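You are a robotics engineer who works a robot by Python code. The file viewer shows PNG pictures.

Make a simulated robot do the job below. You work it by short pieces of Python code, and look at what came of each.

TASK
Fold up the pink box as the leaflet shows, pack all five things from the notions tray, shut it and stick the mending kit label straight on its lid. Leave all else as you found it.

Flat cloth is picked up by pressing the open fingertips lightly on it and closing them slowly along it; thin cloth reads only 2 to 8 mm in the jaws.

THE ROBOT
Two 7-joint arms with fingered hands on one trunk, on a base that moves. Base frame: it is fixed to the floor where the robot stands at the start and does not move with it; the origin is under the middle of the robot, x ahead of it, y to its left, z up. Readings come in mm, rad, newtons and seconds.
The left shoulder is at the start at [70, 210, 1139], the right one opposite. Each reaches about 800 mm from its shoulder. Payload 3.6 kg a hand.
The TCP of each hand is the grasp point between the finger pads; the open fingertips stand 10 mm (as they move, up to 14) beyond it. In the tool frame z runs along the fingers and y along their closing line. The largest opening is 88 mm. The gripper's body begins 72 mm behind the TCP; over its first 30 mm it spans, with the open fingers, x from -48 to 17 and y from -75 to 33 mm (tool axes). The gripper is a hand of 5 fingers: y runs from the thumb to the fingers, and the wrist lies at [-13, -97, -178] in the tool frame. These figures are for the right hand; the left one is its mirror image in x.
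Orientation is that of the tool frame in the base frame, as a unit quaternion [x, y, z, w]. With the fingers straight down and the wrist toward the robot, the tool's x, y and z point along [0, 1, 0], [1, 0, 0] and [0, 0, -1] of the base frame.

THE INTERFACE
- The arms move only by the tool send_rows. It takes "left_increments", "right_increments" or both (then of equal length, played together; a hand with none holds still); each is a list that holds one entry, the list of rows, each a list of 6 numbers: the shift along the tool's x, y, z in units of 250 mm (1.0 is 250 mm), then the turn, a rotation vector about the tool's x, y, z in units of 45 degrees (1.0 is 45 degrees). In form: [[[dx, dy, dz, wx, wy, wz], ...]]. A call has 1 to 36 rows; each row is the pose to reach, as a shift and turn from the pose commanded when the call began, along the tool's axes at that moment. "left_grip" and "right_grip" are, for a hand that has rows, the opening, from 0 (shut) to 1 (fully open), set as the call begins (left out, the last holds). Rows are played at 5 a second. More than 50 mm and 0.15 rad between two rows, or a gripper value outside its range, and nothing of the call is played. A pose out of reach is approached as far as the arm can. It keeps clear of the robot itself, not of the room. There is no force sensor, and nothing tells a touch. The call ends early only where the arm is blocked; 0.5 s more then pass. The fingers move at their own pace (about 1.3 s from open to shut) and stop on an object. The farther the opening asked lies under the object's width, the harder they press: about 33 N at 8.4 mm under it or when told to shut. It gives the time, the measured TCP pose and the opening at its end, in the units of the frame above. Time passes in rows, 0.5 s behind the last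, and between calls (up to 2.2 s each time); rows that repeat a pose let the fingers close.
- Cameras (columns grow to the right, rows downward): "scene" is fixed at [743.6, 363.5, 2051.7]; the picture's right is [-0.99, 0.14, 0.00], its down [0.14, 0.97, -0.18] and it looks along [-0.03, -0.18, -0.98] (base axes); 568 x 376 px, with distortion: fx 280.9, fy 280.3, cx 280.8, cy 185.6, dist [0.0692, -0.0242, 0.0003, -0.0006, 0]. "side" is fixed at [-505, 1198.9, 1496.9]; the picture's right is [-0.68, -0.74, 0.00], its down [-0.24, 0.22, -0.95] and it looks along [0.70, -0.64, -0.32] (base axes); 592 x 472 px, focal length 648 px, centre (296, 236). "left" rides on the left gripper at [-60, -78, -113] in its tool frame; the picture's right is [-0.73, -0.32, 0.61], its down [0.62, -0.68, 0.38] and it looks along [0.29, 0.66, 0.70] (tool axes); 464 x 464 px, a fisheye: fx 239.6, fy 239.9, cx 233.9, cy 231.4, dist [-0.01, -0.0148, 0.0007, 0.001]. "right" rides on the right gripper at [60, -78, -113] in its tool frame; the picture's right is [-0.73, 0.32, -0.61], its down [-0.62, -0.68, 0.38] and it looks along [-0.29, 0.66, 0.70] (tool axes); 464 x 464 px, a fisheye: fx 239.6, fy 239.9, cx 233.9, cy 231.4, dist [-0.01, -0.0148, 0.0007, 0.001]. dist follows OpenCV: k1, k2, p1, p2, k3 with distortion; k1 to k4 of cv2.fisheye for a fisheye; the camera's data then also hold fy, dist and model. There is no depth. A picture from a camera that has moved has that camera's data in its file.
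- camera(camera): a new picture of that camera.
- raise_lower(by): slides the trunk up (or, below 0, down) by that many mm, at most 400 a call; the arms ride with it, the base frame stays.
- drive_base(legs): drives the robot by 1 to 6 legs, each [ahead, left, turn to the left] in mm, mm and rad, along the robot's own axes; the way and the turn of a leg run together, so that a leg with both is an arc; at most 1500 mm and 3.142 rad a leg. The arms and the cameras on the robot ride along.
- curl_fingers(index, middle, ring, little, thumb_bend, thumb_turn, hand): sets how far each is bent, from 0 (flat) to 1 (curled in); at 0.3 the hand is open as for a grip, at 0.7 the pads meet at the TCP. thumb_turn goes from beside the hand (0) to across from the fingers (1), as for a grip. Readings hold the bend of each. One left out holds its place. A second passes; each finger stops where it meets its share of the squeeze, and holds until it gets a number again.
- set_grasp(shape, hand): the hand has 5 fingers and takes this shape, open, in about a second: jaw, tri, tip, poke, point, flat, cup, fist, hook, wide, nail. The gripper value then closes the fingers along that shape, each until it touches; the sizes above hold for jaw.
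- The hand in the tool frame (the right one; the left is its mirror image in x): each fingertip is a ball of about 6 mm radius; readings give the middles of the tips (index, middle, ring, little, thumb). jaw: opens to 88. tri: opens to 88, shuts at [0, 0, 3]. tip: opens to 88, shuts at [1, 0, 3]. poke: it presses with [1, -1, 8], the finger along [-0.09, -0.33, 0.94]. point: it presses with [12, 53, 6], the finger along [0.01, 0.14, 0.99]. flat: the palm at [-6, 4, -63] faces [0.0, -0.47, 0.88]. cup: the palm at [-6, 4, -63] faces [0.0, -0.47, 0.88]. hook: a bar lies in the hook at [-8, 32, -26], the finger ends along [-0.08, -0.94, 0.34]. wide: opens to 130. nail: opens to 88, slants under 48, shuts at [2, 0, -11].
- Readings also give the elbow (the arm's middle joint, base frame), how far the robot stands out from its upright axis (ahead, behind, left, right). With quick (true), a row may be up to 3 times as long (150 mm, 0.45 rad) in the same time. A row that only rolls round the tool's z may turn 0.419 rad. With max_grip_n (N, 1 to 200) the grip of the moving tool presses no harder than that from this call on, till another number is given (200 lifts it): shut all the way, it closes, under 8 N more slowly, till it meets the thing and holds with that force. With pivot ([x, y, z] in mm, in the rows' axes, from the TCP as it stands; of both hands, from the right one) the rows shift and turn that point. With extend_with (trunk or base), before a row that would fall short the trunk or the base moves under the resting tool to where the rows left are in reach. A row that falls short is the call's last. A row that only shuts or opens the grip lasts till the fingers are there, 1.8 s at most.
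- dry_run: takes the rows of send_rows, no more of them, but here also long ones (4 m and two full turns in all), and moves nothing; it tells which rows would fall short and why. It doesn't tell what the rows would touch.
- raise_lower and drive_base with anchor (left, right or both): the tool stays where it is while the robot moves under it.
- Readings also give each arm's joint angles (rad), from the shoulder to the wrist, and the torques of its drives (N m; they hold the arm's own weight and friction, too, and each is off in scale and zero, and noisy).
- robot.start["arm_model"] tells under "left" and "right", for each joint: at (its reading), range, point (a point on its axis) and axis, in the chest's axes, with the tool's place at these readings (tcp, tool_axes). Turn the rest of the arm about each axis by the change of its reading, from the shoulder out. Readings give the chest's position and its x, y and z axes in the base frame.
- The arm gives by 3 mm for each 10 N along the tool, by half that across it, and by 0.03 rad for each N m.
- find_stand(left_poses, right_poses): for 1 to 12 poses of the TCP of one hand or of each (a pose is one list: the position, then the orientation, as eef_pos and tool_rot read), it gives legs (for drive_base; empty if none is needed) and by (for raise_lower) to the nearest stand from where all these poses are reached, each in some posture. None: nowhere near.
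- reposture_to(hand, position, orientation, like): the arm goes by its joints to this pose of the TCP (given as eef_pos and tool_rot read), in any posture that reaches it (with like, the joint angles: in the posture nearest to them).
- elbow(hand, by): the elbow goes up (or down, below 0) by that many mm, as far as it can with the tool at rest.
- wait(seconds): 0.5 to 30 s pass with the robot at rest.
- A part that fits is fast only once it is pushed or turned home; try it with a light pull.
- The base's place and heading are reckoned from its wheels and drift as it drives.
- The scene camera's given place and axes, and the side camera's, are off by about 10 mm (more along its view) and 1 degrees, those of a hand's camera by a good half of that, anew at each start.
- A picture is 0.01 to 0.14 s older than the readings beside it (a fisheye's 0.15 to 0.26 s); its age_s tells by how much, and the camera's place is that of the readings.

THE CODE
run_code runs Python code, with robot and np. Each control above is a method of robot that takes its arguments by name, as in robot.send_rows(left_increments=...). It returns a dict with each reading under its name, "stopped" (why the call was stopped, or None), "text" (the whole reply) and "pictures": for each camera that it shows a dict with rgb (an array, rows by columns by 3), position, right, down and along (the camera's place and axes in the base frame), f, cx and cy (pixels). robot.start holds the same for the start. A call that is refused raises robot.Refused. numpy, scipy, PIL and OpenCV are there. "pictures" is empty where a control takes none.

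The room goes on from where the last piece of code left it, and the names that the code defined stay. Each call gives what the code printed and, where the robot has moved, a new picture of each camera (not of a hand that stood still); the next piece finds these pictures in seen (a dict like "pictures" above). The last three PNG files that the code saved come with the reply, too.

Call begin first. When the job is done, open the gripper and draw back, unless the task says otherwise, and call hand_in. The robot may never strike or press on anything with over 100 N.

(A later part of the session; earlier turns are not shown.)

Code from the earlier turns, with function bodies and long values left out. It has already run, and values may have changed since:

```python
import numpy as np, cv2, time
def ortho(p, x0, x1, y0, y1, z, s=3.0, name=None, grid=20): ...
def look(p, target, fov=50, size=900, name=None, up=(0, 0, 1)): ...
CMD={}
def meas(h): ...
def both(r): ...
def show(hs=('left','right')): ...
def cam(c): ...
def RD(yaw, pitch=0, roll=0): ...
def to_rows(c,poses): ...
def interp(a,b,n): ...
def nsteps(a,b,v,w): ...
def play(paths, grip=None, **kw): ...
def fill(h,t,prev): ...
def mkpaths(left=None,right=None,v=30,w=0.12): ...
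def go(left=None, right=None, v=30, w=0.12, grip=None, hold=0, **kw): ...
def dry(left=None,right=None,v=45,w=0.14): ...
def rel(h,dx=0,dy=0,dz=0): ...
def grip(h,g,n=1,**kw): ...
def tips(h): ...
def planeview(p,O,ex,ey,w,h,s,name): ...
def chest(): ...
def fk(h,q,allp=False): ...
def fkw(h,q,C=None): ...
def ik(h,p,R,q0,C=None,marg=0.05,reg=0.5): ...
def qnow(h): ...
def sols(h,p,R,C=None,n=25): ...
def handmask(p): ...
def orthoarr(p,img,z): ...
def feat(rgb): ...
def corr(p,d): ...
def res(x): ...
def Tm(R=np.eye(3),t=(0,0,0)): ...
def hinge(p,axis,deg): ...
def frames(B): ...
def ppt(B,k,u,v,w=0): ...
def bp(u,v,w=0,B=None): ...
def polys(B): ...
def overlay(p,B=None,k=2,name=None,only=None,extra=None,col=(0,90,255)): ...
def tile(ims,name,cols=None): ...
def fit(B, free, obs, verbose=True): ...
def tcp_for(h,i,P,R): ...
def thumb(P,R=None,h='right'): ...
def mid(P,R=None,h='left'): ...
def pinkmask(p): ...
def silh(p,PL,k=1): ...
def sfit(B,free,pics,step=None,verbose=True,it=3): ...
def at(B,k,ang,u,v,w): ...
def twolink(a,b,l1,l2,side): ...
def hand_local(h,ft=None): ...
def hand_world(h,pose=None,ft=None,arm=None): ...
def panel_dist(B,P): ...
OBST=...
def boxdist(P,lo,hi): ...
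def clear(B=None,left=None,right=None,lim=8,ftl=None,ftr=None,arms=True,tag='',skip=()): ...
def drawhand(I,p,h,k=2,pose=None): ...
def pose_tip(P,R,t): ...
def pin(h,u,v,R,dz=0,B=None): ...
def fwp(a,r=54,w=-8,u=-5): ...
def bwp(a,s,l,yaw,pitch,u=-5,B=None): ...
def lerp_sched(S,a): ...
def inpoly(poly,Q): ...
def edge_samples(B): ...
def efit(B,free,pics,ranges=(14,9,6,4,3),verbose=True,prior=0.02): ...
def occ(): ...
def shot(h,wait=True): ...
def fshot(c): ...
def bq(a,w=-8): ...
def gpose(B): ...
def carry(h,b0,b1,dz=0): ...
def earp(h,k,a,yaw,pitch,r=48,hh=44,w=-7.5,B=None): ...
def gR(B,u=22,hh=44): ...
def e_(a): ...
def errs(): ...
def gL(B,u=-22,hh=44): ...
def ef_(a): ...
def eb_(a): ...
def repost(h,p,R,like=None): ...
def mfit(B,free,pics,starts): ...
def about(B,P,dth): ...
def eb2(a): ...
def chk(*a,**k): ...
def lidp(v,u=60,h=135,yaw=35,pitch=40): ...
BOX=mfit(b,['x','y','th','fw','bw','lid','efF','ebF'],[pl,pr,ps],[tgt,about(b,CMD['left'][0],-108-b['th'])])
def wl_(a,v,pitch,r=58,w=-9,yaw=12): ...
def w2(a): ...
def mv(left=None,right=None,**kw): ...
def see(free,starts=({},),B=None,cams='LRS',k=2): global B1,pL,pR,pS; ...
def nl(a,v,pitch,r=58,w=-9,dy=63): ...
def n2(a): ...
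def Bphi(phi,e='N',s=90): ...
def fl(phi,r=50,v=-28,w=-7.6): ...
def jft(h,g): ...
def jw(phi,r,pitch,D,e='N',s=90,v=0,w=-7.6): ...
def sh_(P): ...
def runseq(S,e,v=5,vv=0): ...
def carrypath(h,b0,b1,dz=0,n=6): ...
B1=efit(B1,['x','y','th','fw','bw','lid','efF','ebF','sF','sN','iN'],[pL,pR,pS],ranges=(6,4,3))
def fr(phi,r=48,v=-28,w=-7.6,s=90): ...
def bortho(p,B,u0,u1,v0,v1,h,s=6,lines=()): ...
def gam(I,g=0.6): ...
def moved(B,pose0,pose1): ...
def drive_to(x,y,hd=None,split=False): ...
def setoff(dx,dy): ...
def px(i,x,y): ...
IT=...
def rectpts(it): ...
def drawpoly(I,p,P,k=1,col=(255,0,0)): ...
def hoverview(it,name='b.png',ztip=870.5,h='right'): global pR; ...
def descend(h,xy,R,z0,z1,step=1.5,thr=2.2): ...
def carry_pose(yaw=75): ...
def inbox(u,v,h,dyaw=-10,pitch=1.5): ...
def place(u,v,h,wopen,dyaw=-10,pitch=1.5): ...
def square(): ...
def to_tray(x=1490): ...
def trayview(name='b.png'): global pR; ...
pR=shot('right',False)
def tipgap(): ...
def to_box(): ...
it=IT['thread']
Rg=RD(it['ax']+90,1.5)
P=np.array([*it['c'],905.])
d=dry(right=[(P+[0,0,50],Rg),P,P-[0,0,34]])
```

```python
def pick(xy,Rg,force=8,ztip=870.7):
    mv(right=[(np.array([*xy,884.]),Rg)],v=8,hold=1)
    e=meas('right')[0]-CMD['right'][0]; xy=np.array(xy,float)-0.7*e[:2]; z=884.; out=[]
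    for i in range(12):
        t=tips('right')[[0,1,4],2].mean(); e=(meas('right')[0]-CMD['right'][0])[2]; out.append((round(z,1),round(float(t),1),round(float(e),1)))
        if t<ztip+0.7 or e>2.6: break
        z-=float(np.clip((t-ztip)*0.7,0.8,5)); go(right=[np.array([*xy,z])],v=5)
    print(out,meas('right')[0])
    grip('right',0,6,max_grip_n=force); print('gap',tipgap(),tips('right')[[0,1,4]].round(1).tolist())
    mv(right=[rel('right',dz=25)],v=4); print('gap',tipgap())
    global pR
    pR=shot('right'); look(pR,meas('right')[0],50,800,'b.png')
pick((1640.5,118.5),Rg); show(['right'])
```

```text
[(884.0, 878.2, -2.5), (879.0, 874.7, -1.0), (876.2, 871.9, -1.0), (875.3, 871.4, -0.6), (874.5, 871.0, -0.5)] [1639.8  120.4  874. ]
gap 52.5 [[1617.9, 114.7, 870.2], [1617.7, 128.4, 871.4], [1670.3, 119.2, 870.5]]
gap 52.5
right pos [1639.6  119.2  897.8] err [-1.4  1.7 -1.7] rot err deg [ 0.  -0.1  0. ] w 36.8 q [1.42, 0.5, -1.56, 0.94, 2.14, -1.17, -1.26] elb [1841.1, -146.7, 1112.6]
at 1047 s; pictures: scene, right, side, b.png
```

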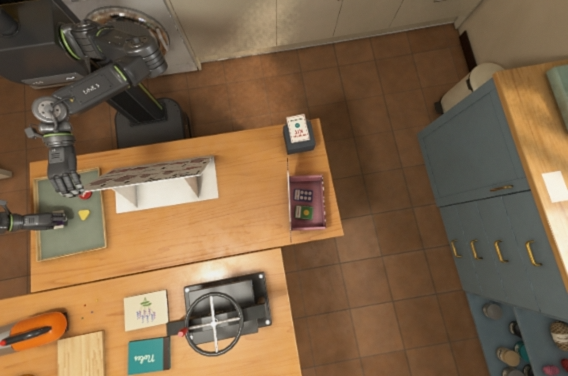

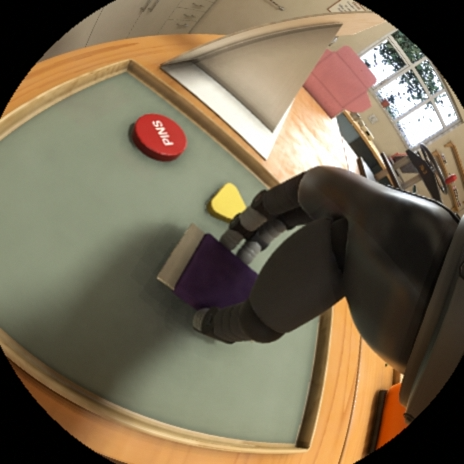

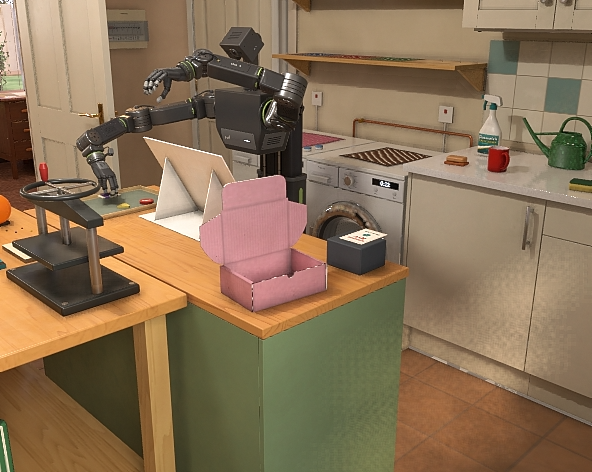

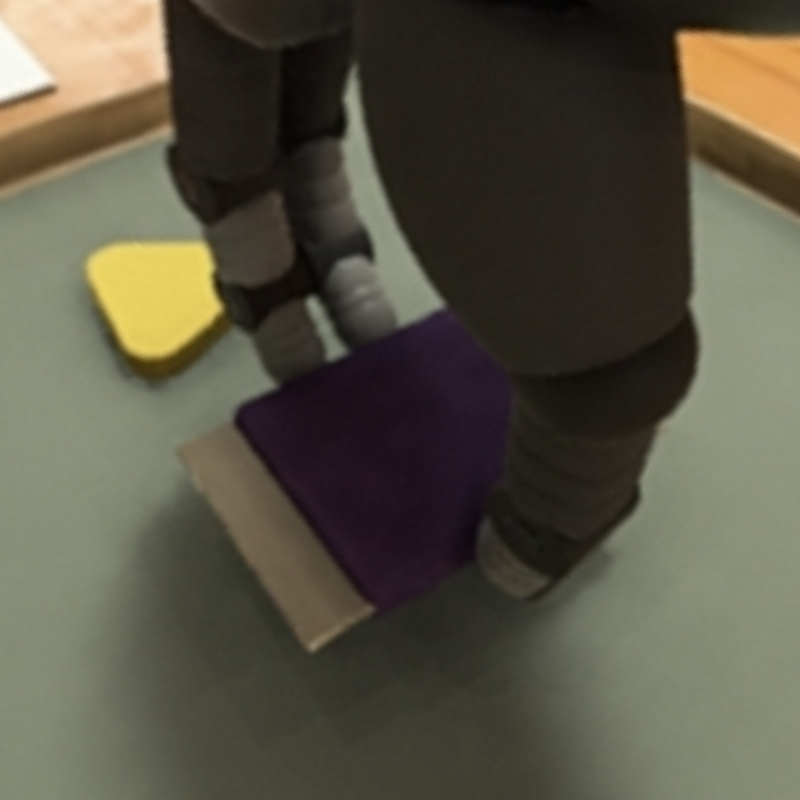

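```python
if to_box() and B1['score']>170 and tipgap()>48:
    clear(BOX,right=inbox(30,7,15),lim=15,skip=('table','base'))
    if place(30,7,15.5,52):
        see(['x','y','th'],[{}],cams='R'); BOX.update({k:B1[k] for k in ('x','y','th')})
        gam(bortho(pR,BOX,-110,110,-75,75,8,4),0.75).save('b.png'); IT['thread']['done']=True
show()
```

```text
gap 51.7
t 1061.3 base [535.5, -506.0, 1.578] chest [537.1, -504.5, 1381.7] out [654.0, 267.0, 490.0, 481.0] trunk [-917.0, 23.0]
gap 52.2
t 1066.3 base [194.8, -490.0, 1.581] chest [194.4, -489.7, 1382.7] out [654.0, 267.0, 487.0, 566.0] trunk [-917.0, 23.0]
t 1068.7 base [194.1, -340.0, 1.582] chest [193.5, -340.1, 1380.3] out [653.0, 267.0, 489.0, 564.0] trunk [-917.0, 23.0]
gap 51.6
hand in box frame [ 43. -70. 372.]
gap 51.6
{'x': 640.1, 'y': 236.3, 'th': -98.4} 223.0
 hands 547 (cam/cam) R-lid:lt0=14
err [-0.4  0.9  1.7] w 37.0 tips [[7.1, 3.3, 14.0], [10.1, 17.1, 13.6], [38.8, 26.2, 72.2], [41.5, 36.0, 76.3], [59.4, 1.3, 13.1]]
{'x': 640.0, 'y': 236.1, 'th': -98.7} 229.0
left pos [   1.8  275.4 1270.1] err [-0.1  0.1 -0.4] rot err deg [-0.  -0.1  0.1] w 34.2 q [2.16, 0.85, -1.69, 1.8, 0.96, -1.07, 1.11] elb [-232.1, -87.5, 1280.2]
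right pos [ 610.   200.2 1012.2] err [ 0.5 -0.2 -0.8] rot err deg [ 0.1 -0.   0.1] w 51.9 q [1.96, 1.35, -1.94, 1.82, 1.14, -1.11, 0.92] elb [692.6, -174.6, 1187.3]
at 1083 s; pictures: scene, right, left, side, a.png, b.png
```

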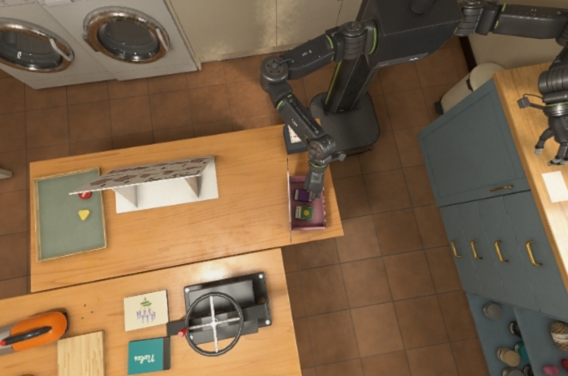

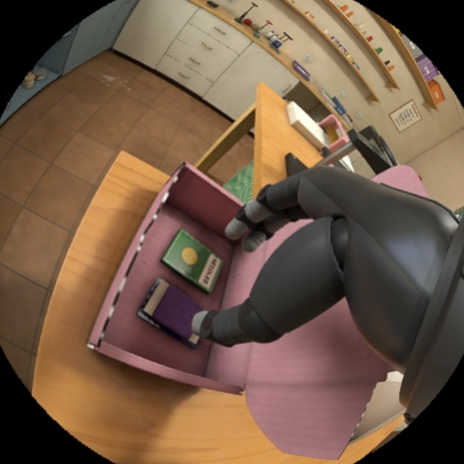

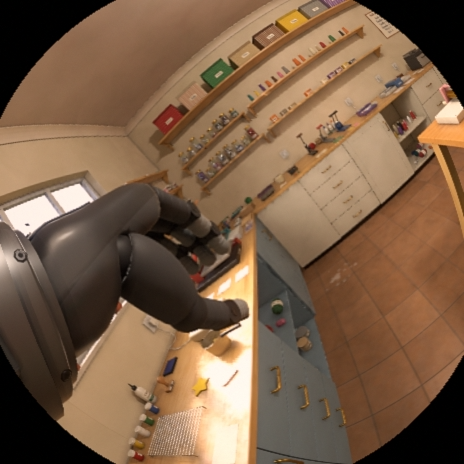

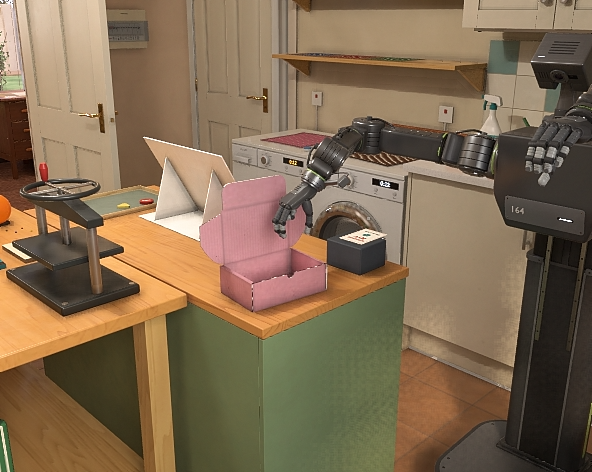

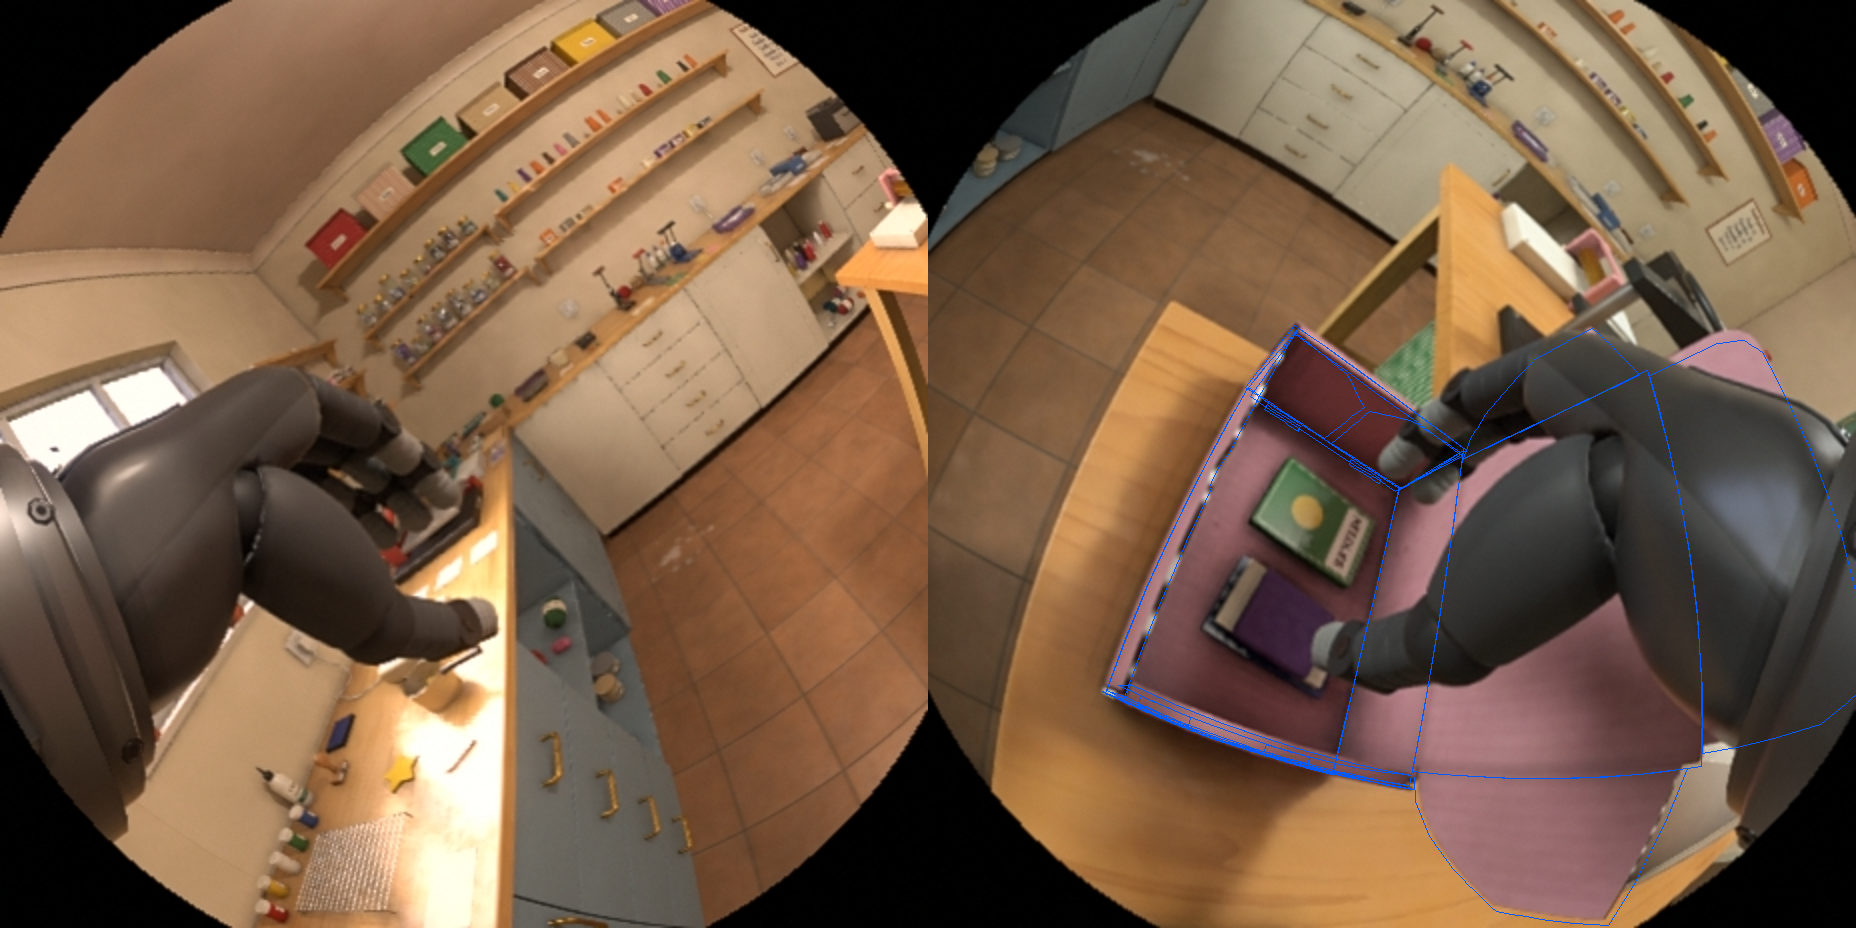

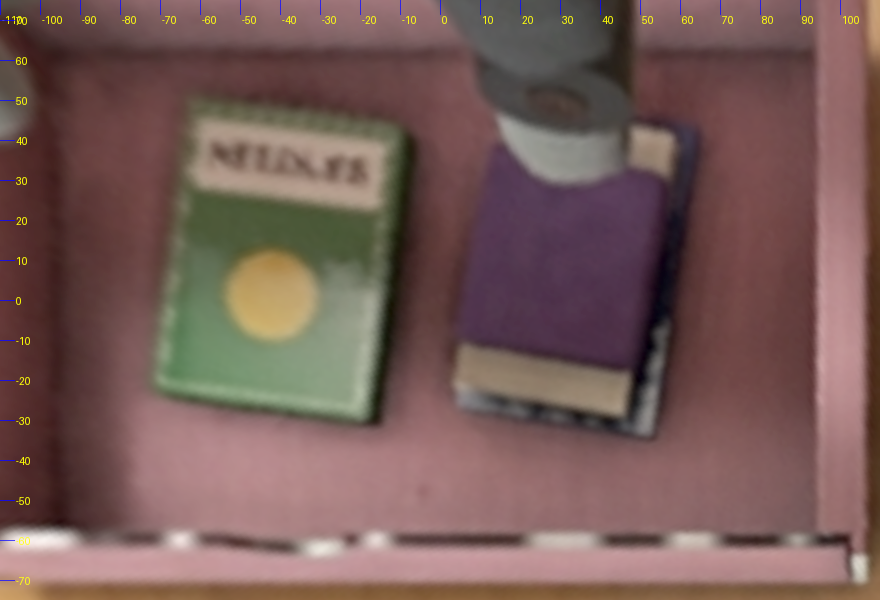

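```python
if to_tray(1440):
    grip('right',68/88,1)
    it=IT['tin']; it['c']=(1551,26); Rg=RD(125,1.5); P=np.array([*it['c'],915.])
    clear(BOX,right=(P,Rg),lim=40)
    mv(right=[(np.array([1640,40,990.]),RD(110,0)),(P+[0,0,40],Rg),P],v=20,w=0.1)
    hoverview(it)
show()
```

```text
t 1091.4 base [198.3, -509.8, 1.585] chest [198.7, -505.2, 1386.9] out [655.0, 267.0, 491.0, 485.0] trunk [-920.0, 20.0]
t 1098.9 base [1454.5, -519.4, 1.554] chest [1455.7, -516.8, 1385.2] out [654.0, 267.0, 490.0, 486.0] trunk [-920.0, 20.0]
 hands 304 (cam/wrist) 
tips [[1523.5, 53.8, 911.0], [1535.8, 62.7, 910.7], [1574.2, 30.6, 959.4], [1583.0, 35.7, 964.7], [1576.8, -8.4, 909.8]] w 67.8
left pos [1269.   101.  1269.5] err [ 0.4  0.2 -1.5] rot err deg [0. 0. 0.] w 34.2 q [2.16, 0.85, -1.69, 1.8, 0.97, -1.07, 1.11] elb [1030.8, -259.0, 1277.4]
right pos [1552.8   24.9  913. ] err [ 1.8 -1.1 -2. ] rot err deg [ 0.1 -0.1  0. ] w 67.8 q [1.72, 0.74, -1.99, 1.86, 1.11, -0.68, 0.77] elb [1855.3, -204.2, 1182.0]
at 1107 s; pictures: scene, right, left, side, b.png
```

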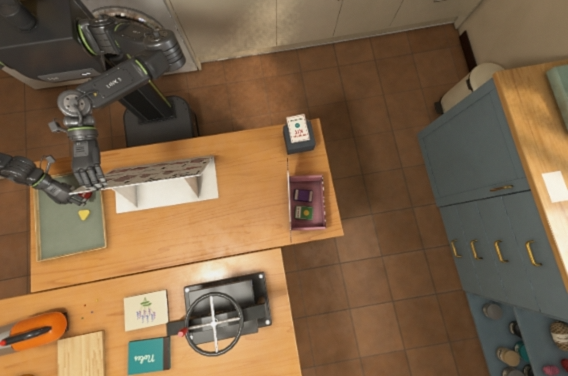

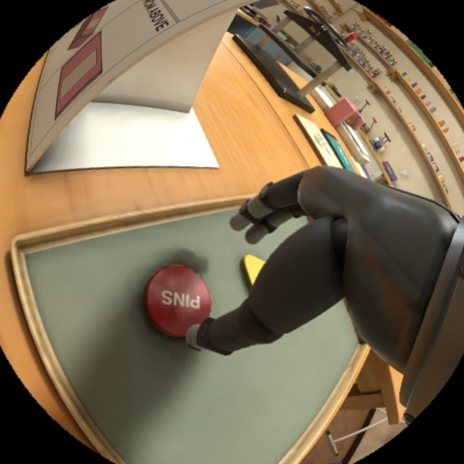

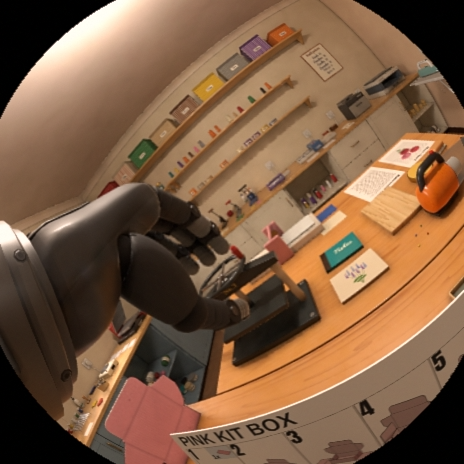

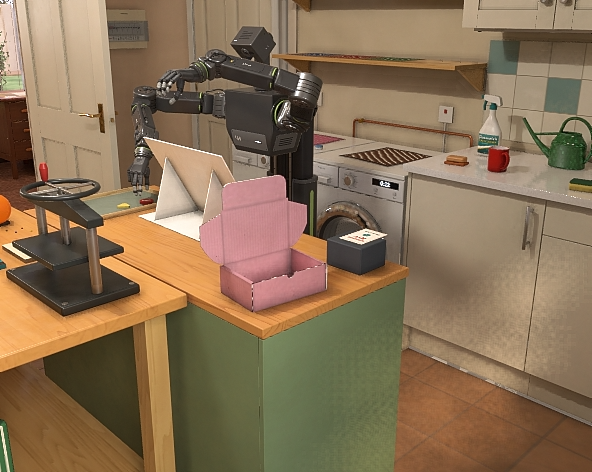

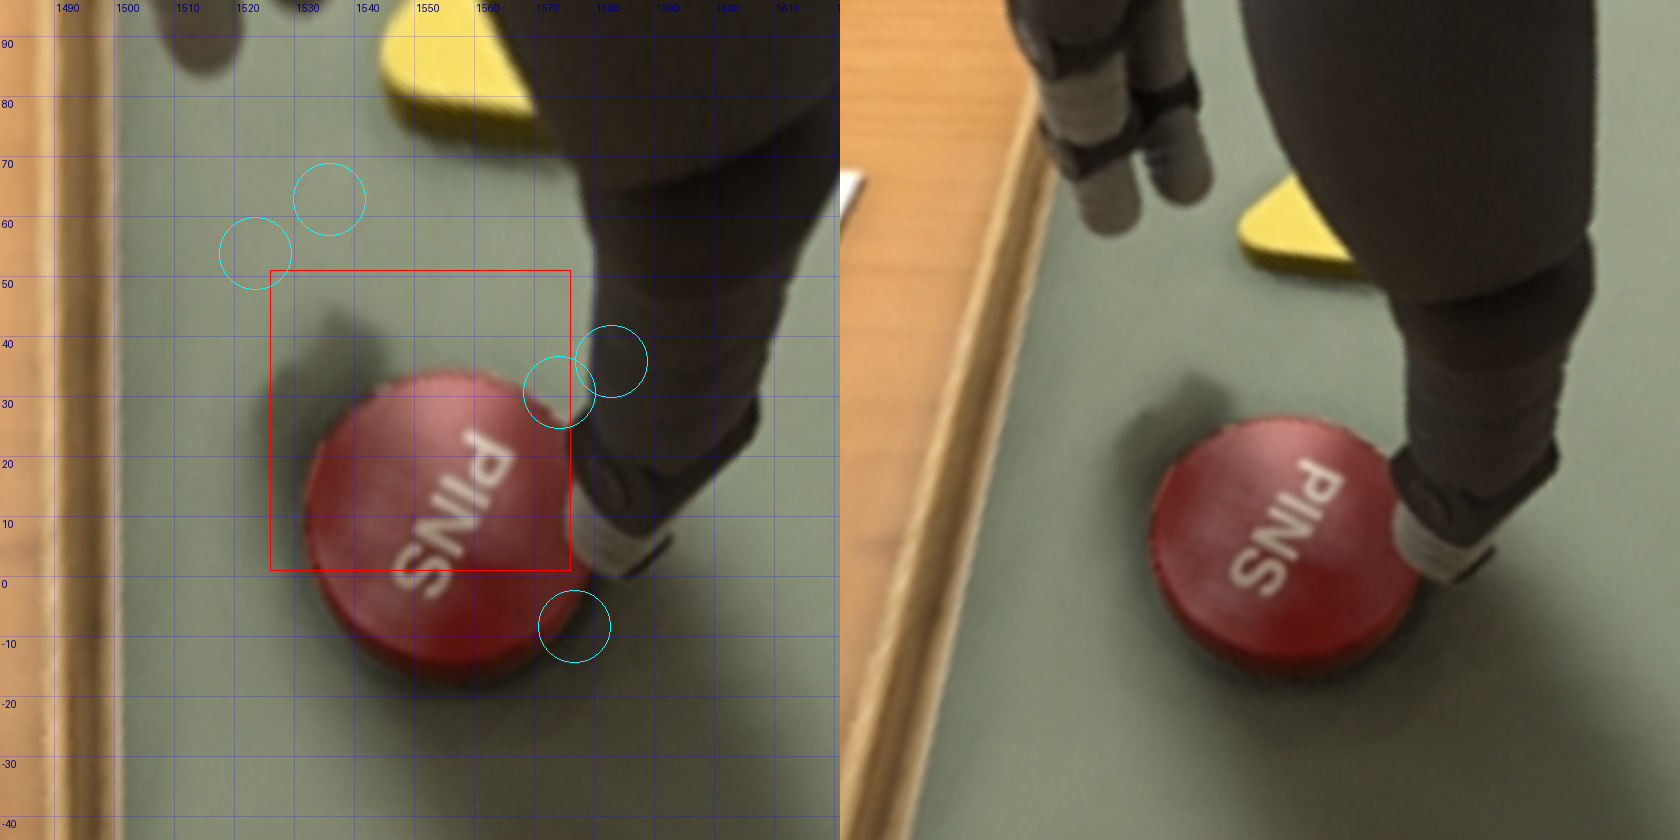

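```python
it['c']=(1556,9.3)
mv(right=[np.array([1555,10,905.])],v=10)
pick((1555.7,9.2),Rg); show(['right'])
```

```text
[(884.0, 879.5, -2.0), (879.0, 874.4, -2.1), (876.4, 871.1, -2.8)] [1556.8   10.3  873.6]
gap 56.2 [[1535.1, 27.0, 872.4], [1547.0, 36.8, 870.9], [1573.1, -14.3, 871.2]]
gap 56.2
right pos [1555.1    8.   899.3] err [ 0.3 -1.2 -2.1] rot err deg [-0.  -0.1  0.1] w 42.5 q [1.67, 0.77, -1.99, 1.91, 1.0, -0.68, 0.84] elb [1861.3, -210.3, 1176.5]
at 1116 s; pictures: scene, right, side, b.png
```

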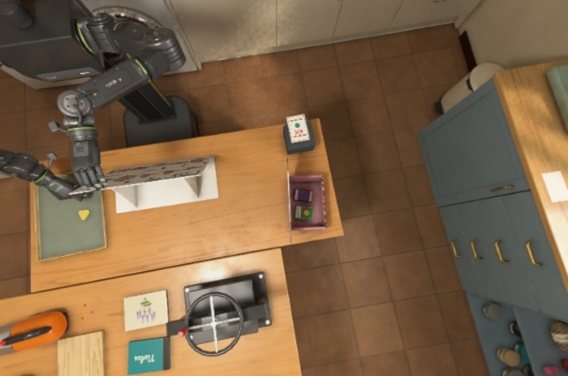

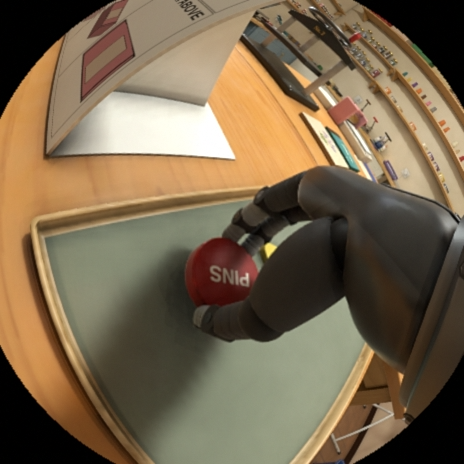

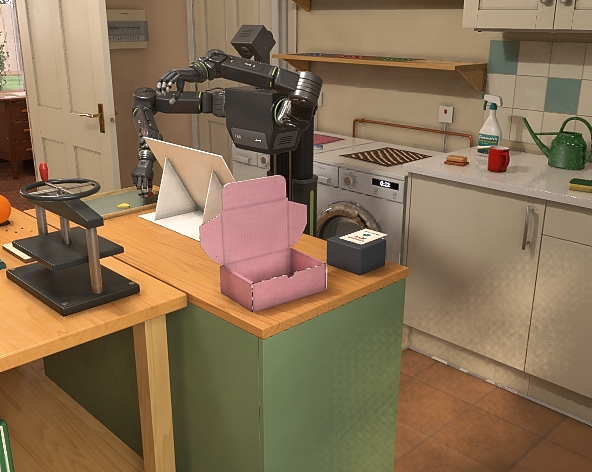

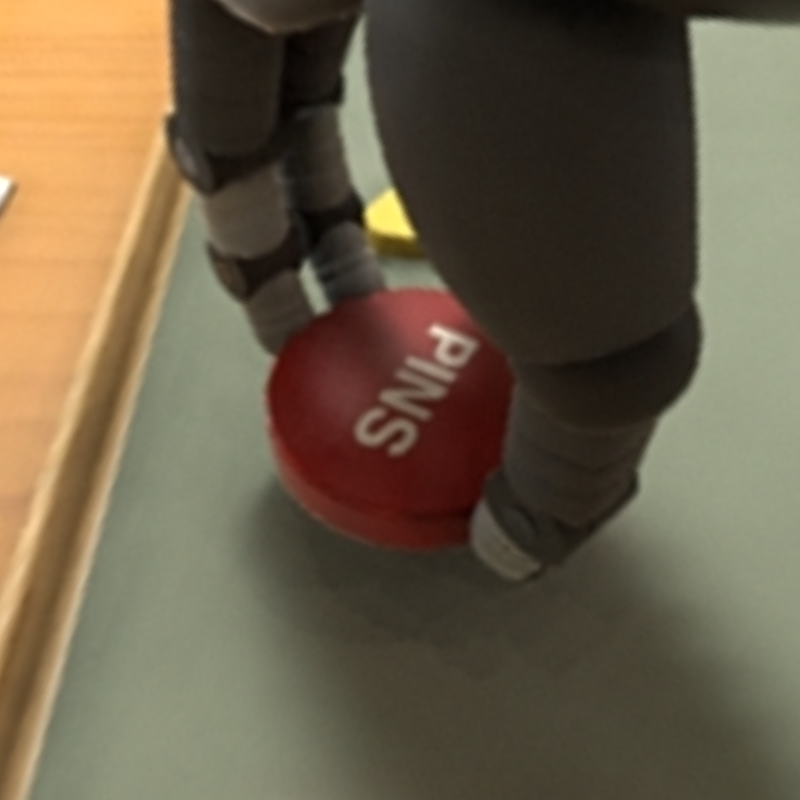

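```python
if to_box() and B1['score']>170 and tipgap()>52:
    clear(BOX,right=inbox(-37,10,17),lim=15,skip=('table','base'))
    if place(-37,10,17.5,60):
        see(['x','y','th'],[{}],cams='R'); BOX.update({k:B1[k] for k in ('x','y','th')})
        gam(bortho(pR,BOX,-110,110,-75,75,12,4),0.75).save('b.png'); IT['tin']['done']=True
show()
```

```text
gap 56.8
t 1127.0 base [551.3, -481.3, 1.547] chest [549.8, -481.3, 1390.5] out [653.0, 267.0, 494.0, 481.0] trunk [-924.0, 16.0]
gap 56.8
t 1133.1 base [185.7, -493.3, 1.546] chest [184.7, -488.4, 1390.6] out [654.0, 267.0, 491.0, 558.0] trunk [-924.0, 16.0]
t 1135.4 base [196.0, -330.0, 1.541] chest [196.4, -331.7, 1389.2] out [652.0, 267.0, 491.0, 558.0] trunk [-924.0, 16.0]
gap 56.6
hand in box frame [ 33. -56. 370.]
gap 56.6
{'x': 646.8, 'y': 235.0, 'th': -98.7} 228.0
 hands 547 (cam/cam) R-lid:lt0=11,lt1=15
err [-1.   0.   0.2] w 42.1 tips [[-63.1, 7.1, 15.6], [-62.1, 21.7, 16.2], [-28.0, 28.4, 72.0], [-24.9, 38.4, 76.9], [-6.9, 3.7, 14.7]]
{'x': 645.7, 'y': 234.5, 'th': -98.8} 238.0
left pos [  30.7  290.4 1268.9] err [ 1.7 -1.9 -2.5] rot err deg [ 0.   0.  -0.1] w 34.2 q [2.15, 0.86, -1.7, 1.82, 0.94, -1.07, 1.13] elb [-223.8, -61.9, 1287.2]
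right pos [ 614.9  198.6 1010.9] err [-1.1 -0.6 -2.1] rot err deg [-0.  -0.2 -0.2] w 58.7 q [1.96, 1.31, -1.96, 1.83, 1.12, -1.08, 0.95] elb [699.2, -175.6, 1199.1]
at 1152 s; pictures: scene, right, left, side, a.png, b.png
```

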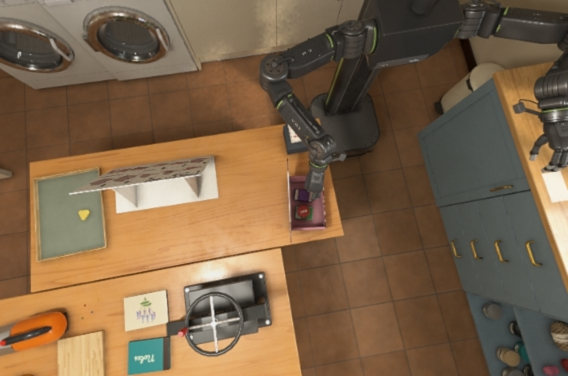

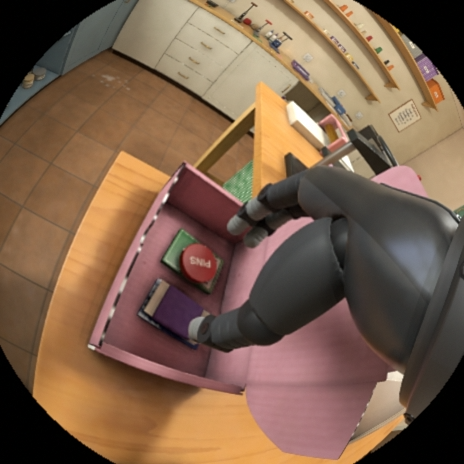

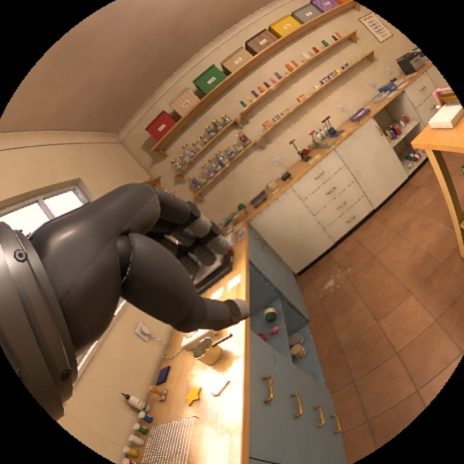

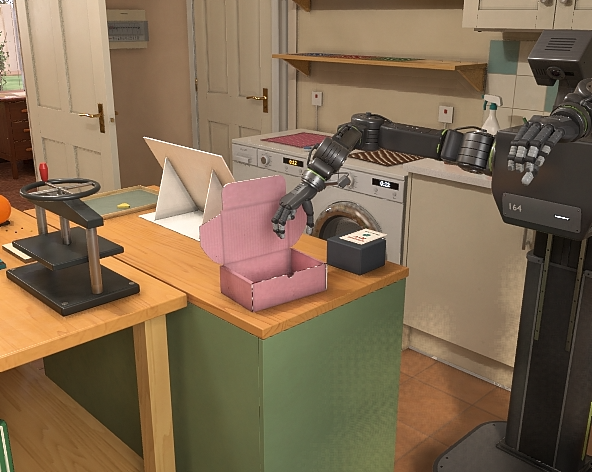

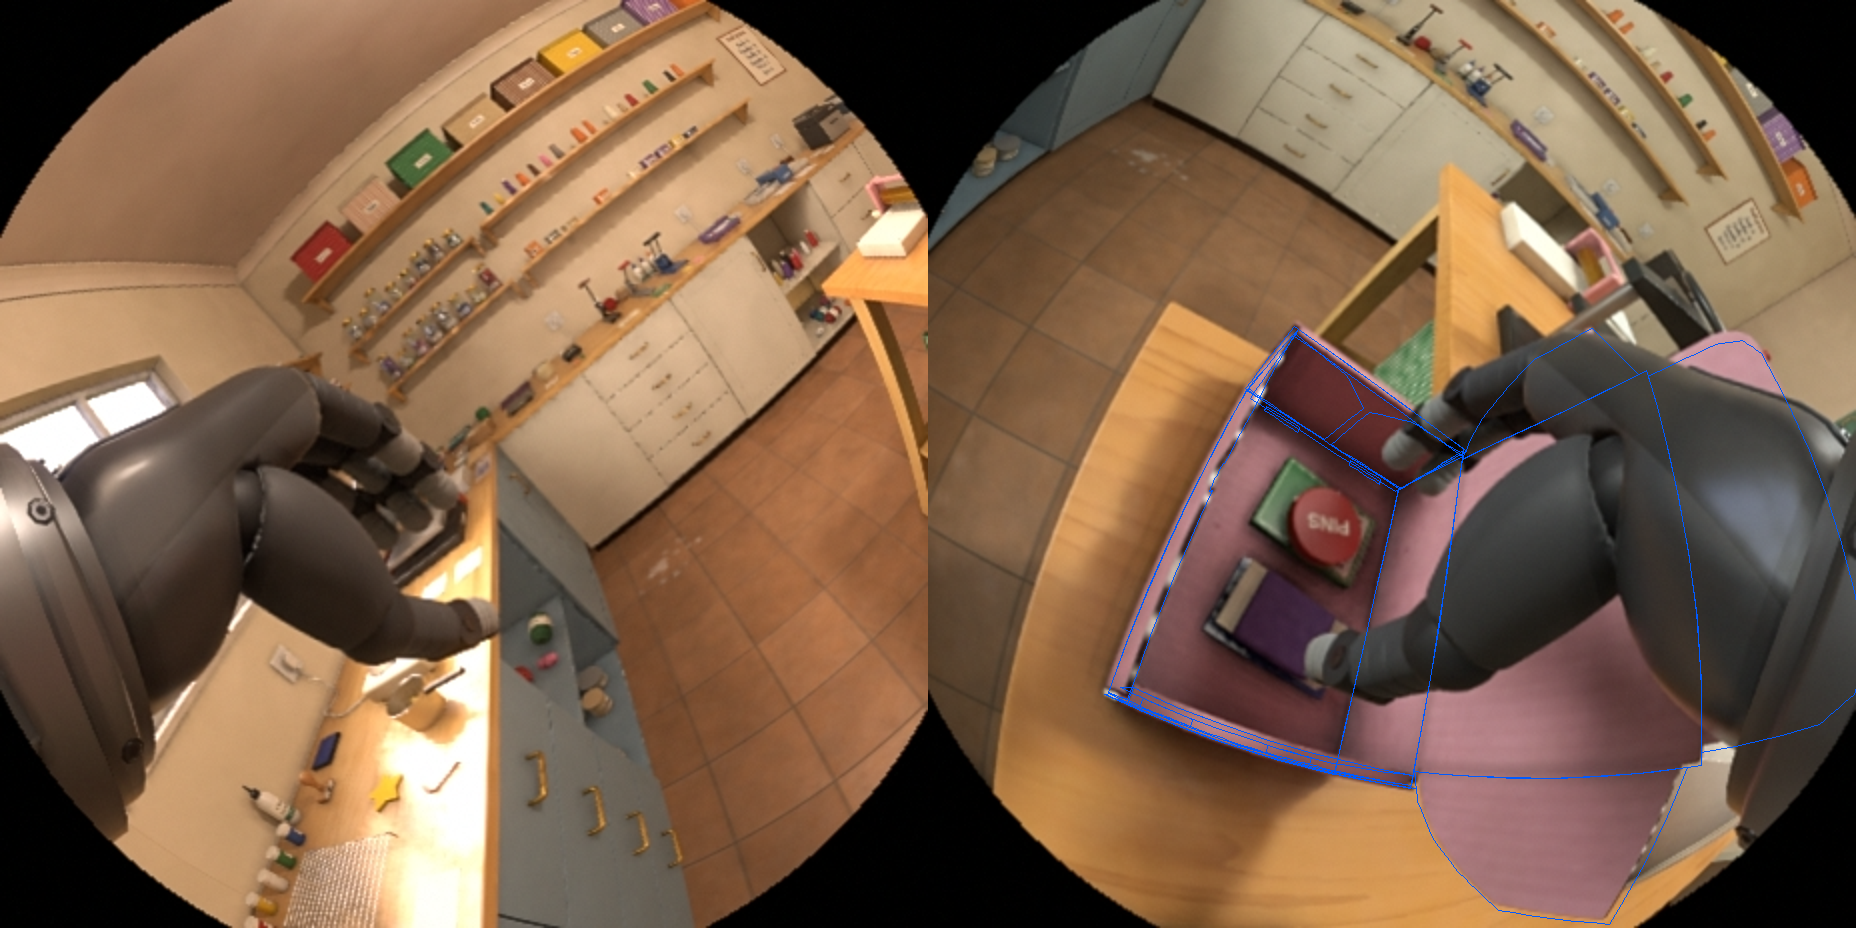

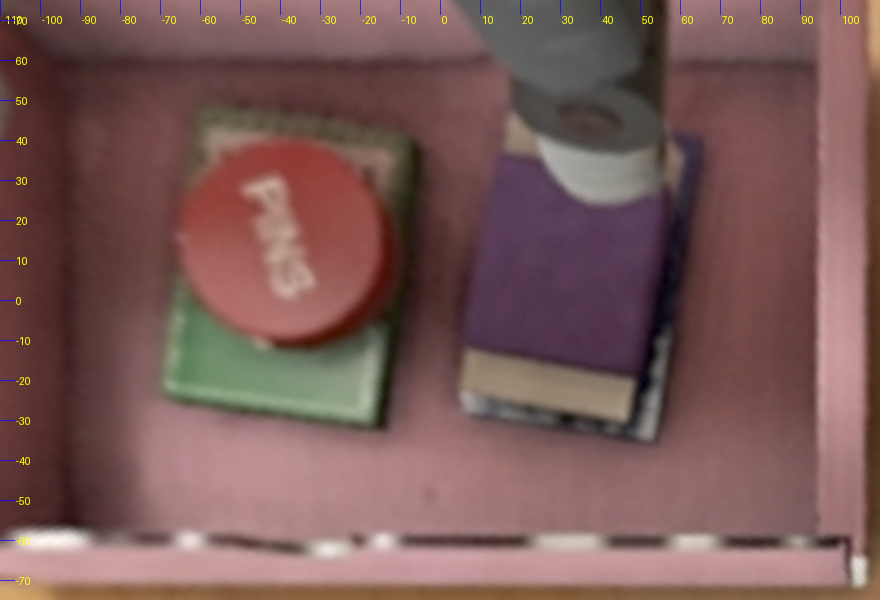

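```python
def to_tray(x=1490,y=-530):
    if not mv(right=[carry_pose()],v=20,w=0.1): return False
    both(robot.raise_lower(by=225))
    if meas('right')[0][2]<1200: return False
    drive_to(200,-505); square(); drive_to(x,y); square()
    both(robot.raise_lower(by=-225)); return True
if to_tray(1450):
    mv(right=[(np.array([1630,70,970.]),RD(100,0))],v=20)
    pR=shot('right'); tile([ortho(pR,1380,1700,-100,260,871,2.4,grid=20),ortho(pR,1380,1700,-100,260,862,2.4,grid=20)],'b.png')
show()
```

```text
t 1160.2 base [200.2, -508.5, 1.544] chest [199.5, -510.2, 1391.9] out [651.0, 267.0, 492.0, 470.0] trunk [-927.0, 13.0]
t 1168.3 base [1455.4, -528.5, 1.566] chest [1457.5, -529.0, 1391.8] out [654.0, 267.0, 493.0, 469.0] trunk [-927.0, 13.0]
left pos [1278.2   90.1 1270.6] err [-0.1  0.5  0.1] rot err deg [-0.1  0.  -0.1] w 34.2 q [2.15, 0.86, -1.7, 1.82, 0.95, -1.06, 1.13] elb [1034.6, -269.0, 1283.8]
right pos [1630.9   71.1  970.3] err [0.9 1.1 0.3] rot err deg [ 0.  -0.1 -0. ] w 58.7 q [1.81, 0.75, -1.96, 1.7, 1.18, -0.88, 0.96] elb [1859.3, -225.7, 1214.9]
at 1173 s; pictures: scene, right, left, side, b.png
```

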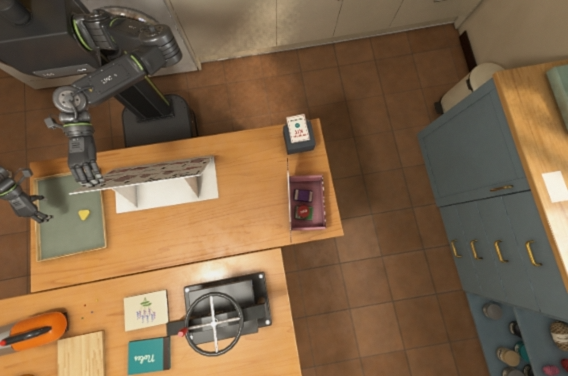

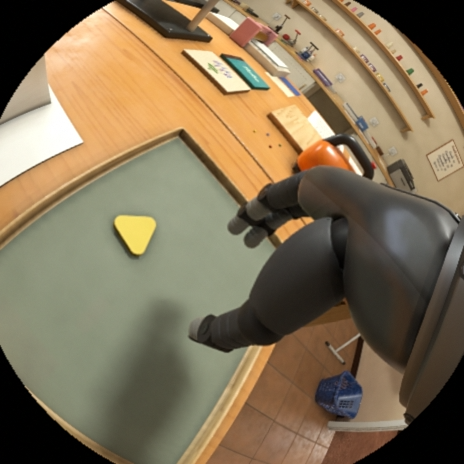

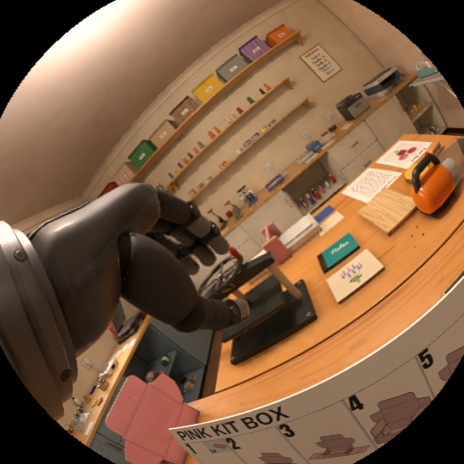

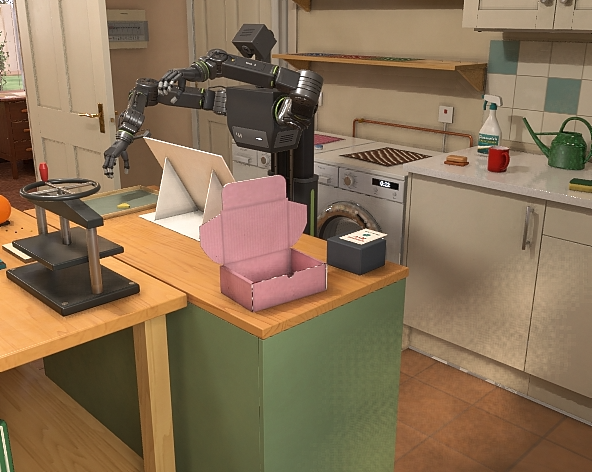

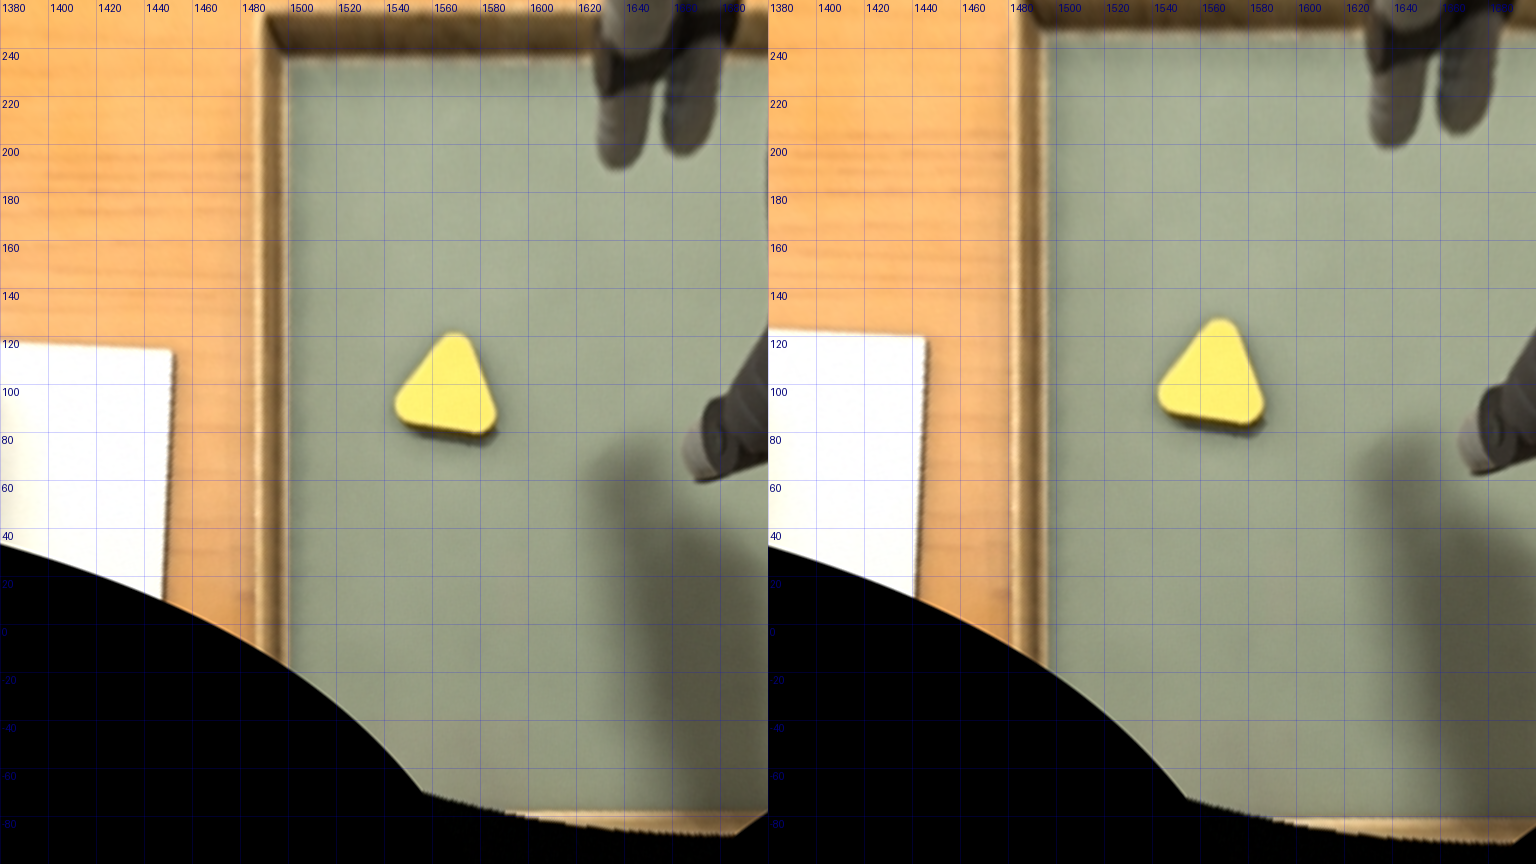

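```python
OBST['leaf']=((1010,-70,861),(1446,125,1135))
it=IT['chalk']; it.update(c=(1567,101.5),ax=-7.5); Rg=RD(86,1.5); P=np.array([1567,100.5,905.])
clear(BOX,right=(P,Rg),lim=50)
mv(right=[(np.array([1600,95,935.]),RD(92,0)),(P,Rg)],v=15,w=0.1)
hoverview(it); show(['right'])
```

```text
hands 272 (cam/wrist) R-table:thT=35,ixT=36,mdT=36 | R-leaf:cam=30
tips [[1561.6, 137.0, 903.8], [1576.4, 135.4, 904.5], [1586.8, 91.8, 952.0], [1595.7, 90.6, 957.9], [1563.8, 63.3, 903.1]] w 58.7
right pos [1566.6  100.   906.1] err [-0.4 -0.5  1.1] rot err deg [-0.1  0.1  0.3] w 58.7 q [1.64, 0.47, -1.96, 1.5, 0.95, -0.98, 1.39] elb [1788.3, -176.8, 1178.1]
at 1176 s; pictures: scene, right, side, b.png
```

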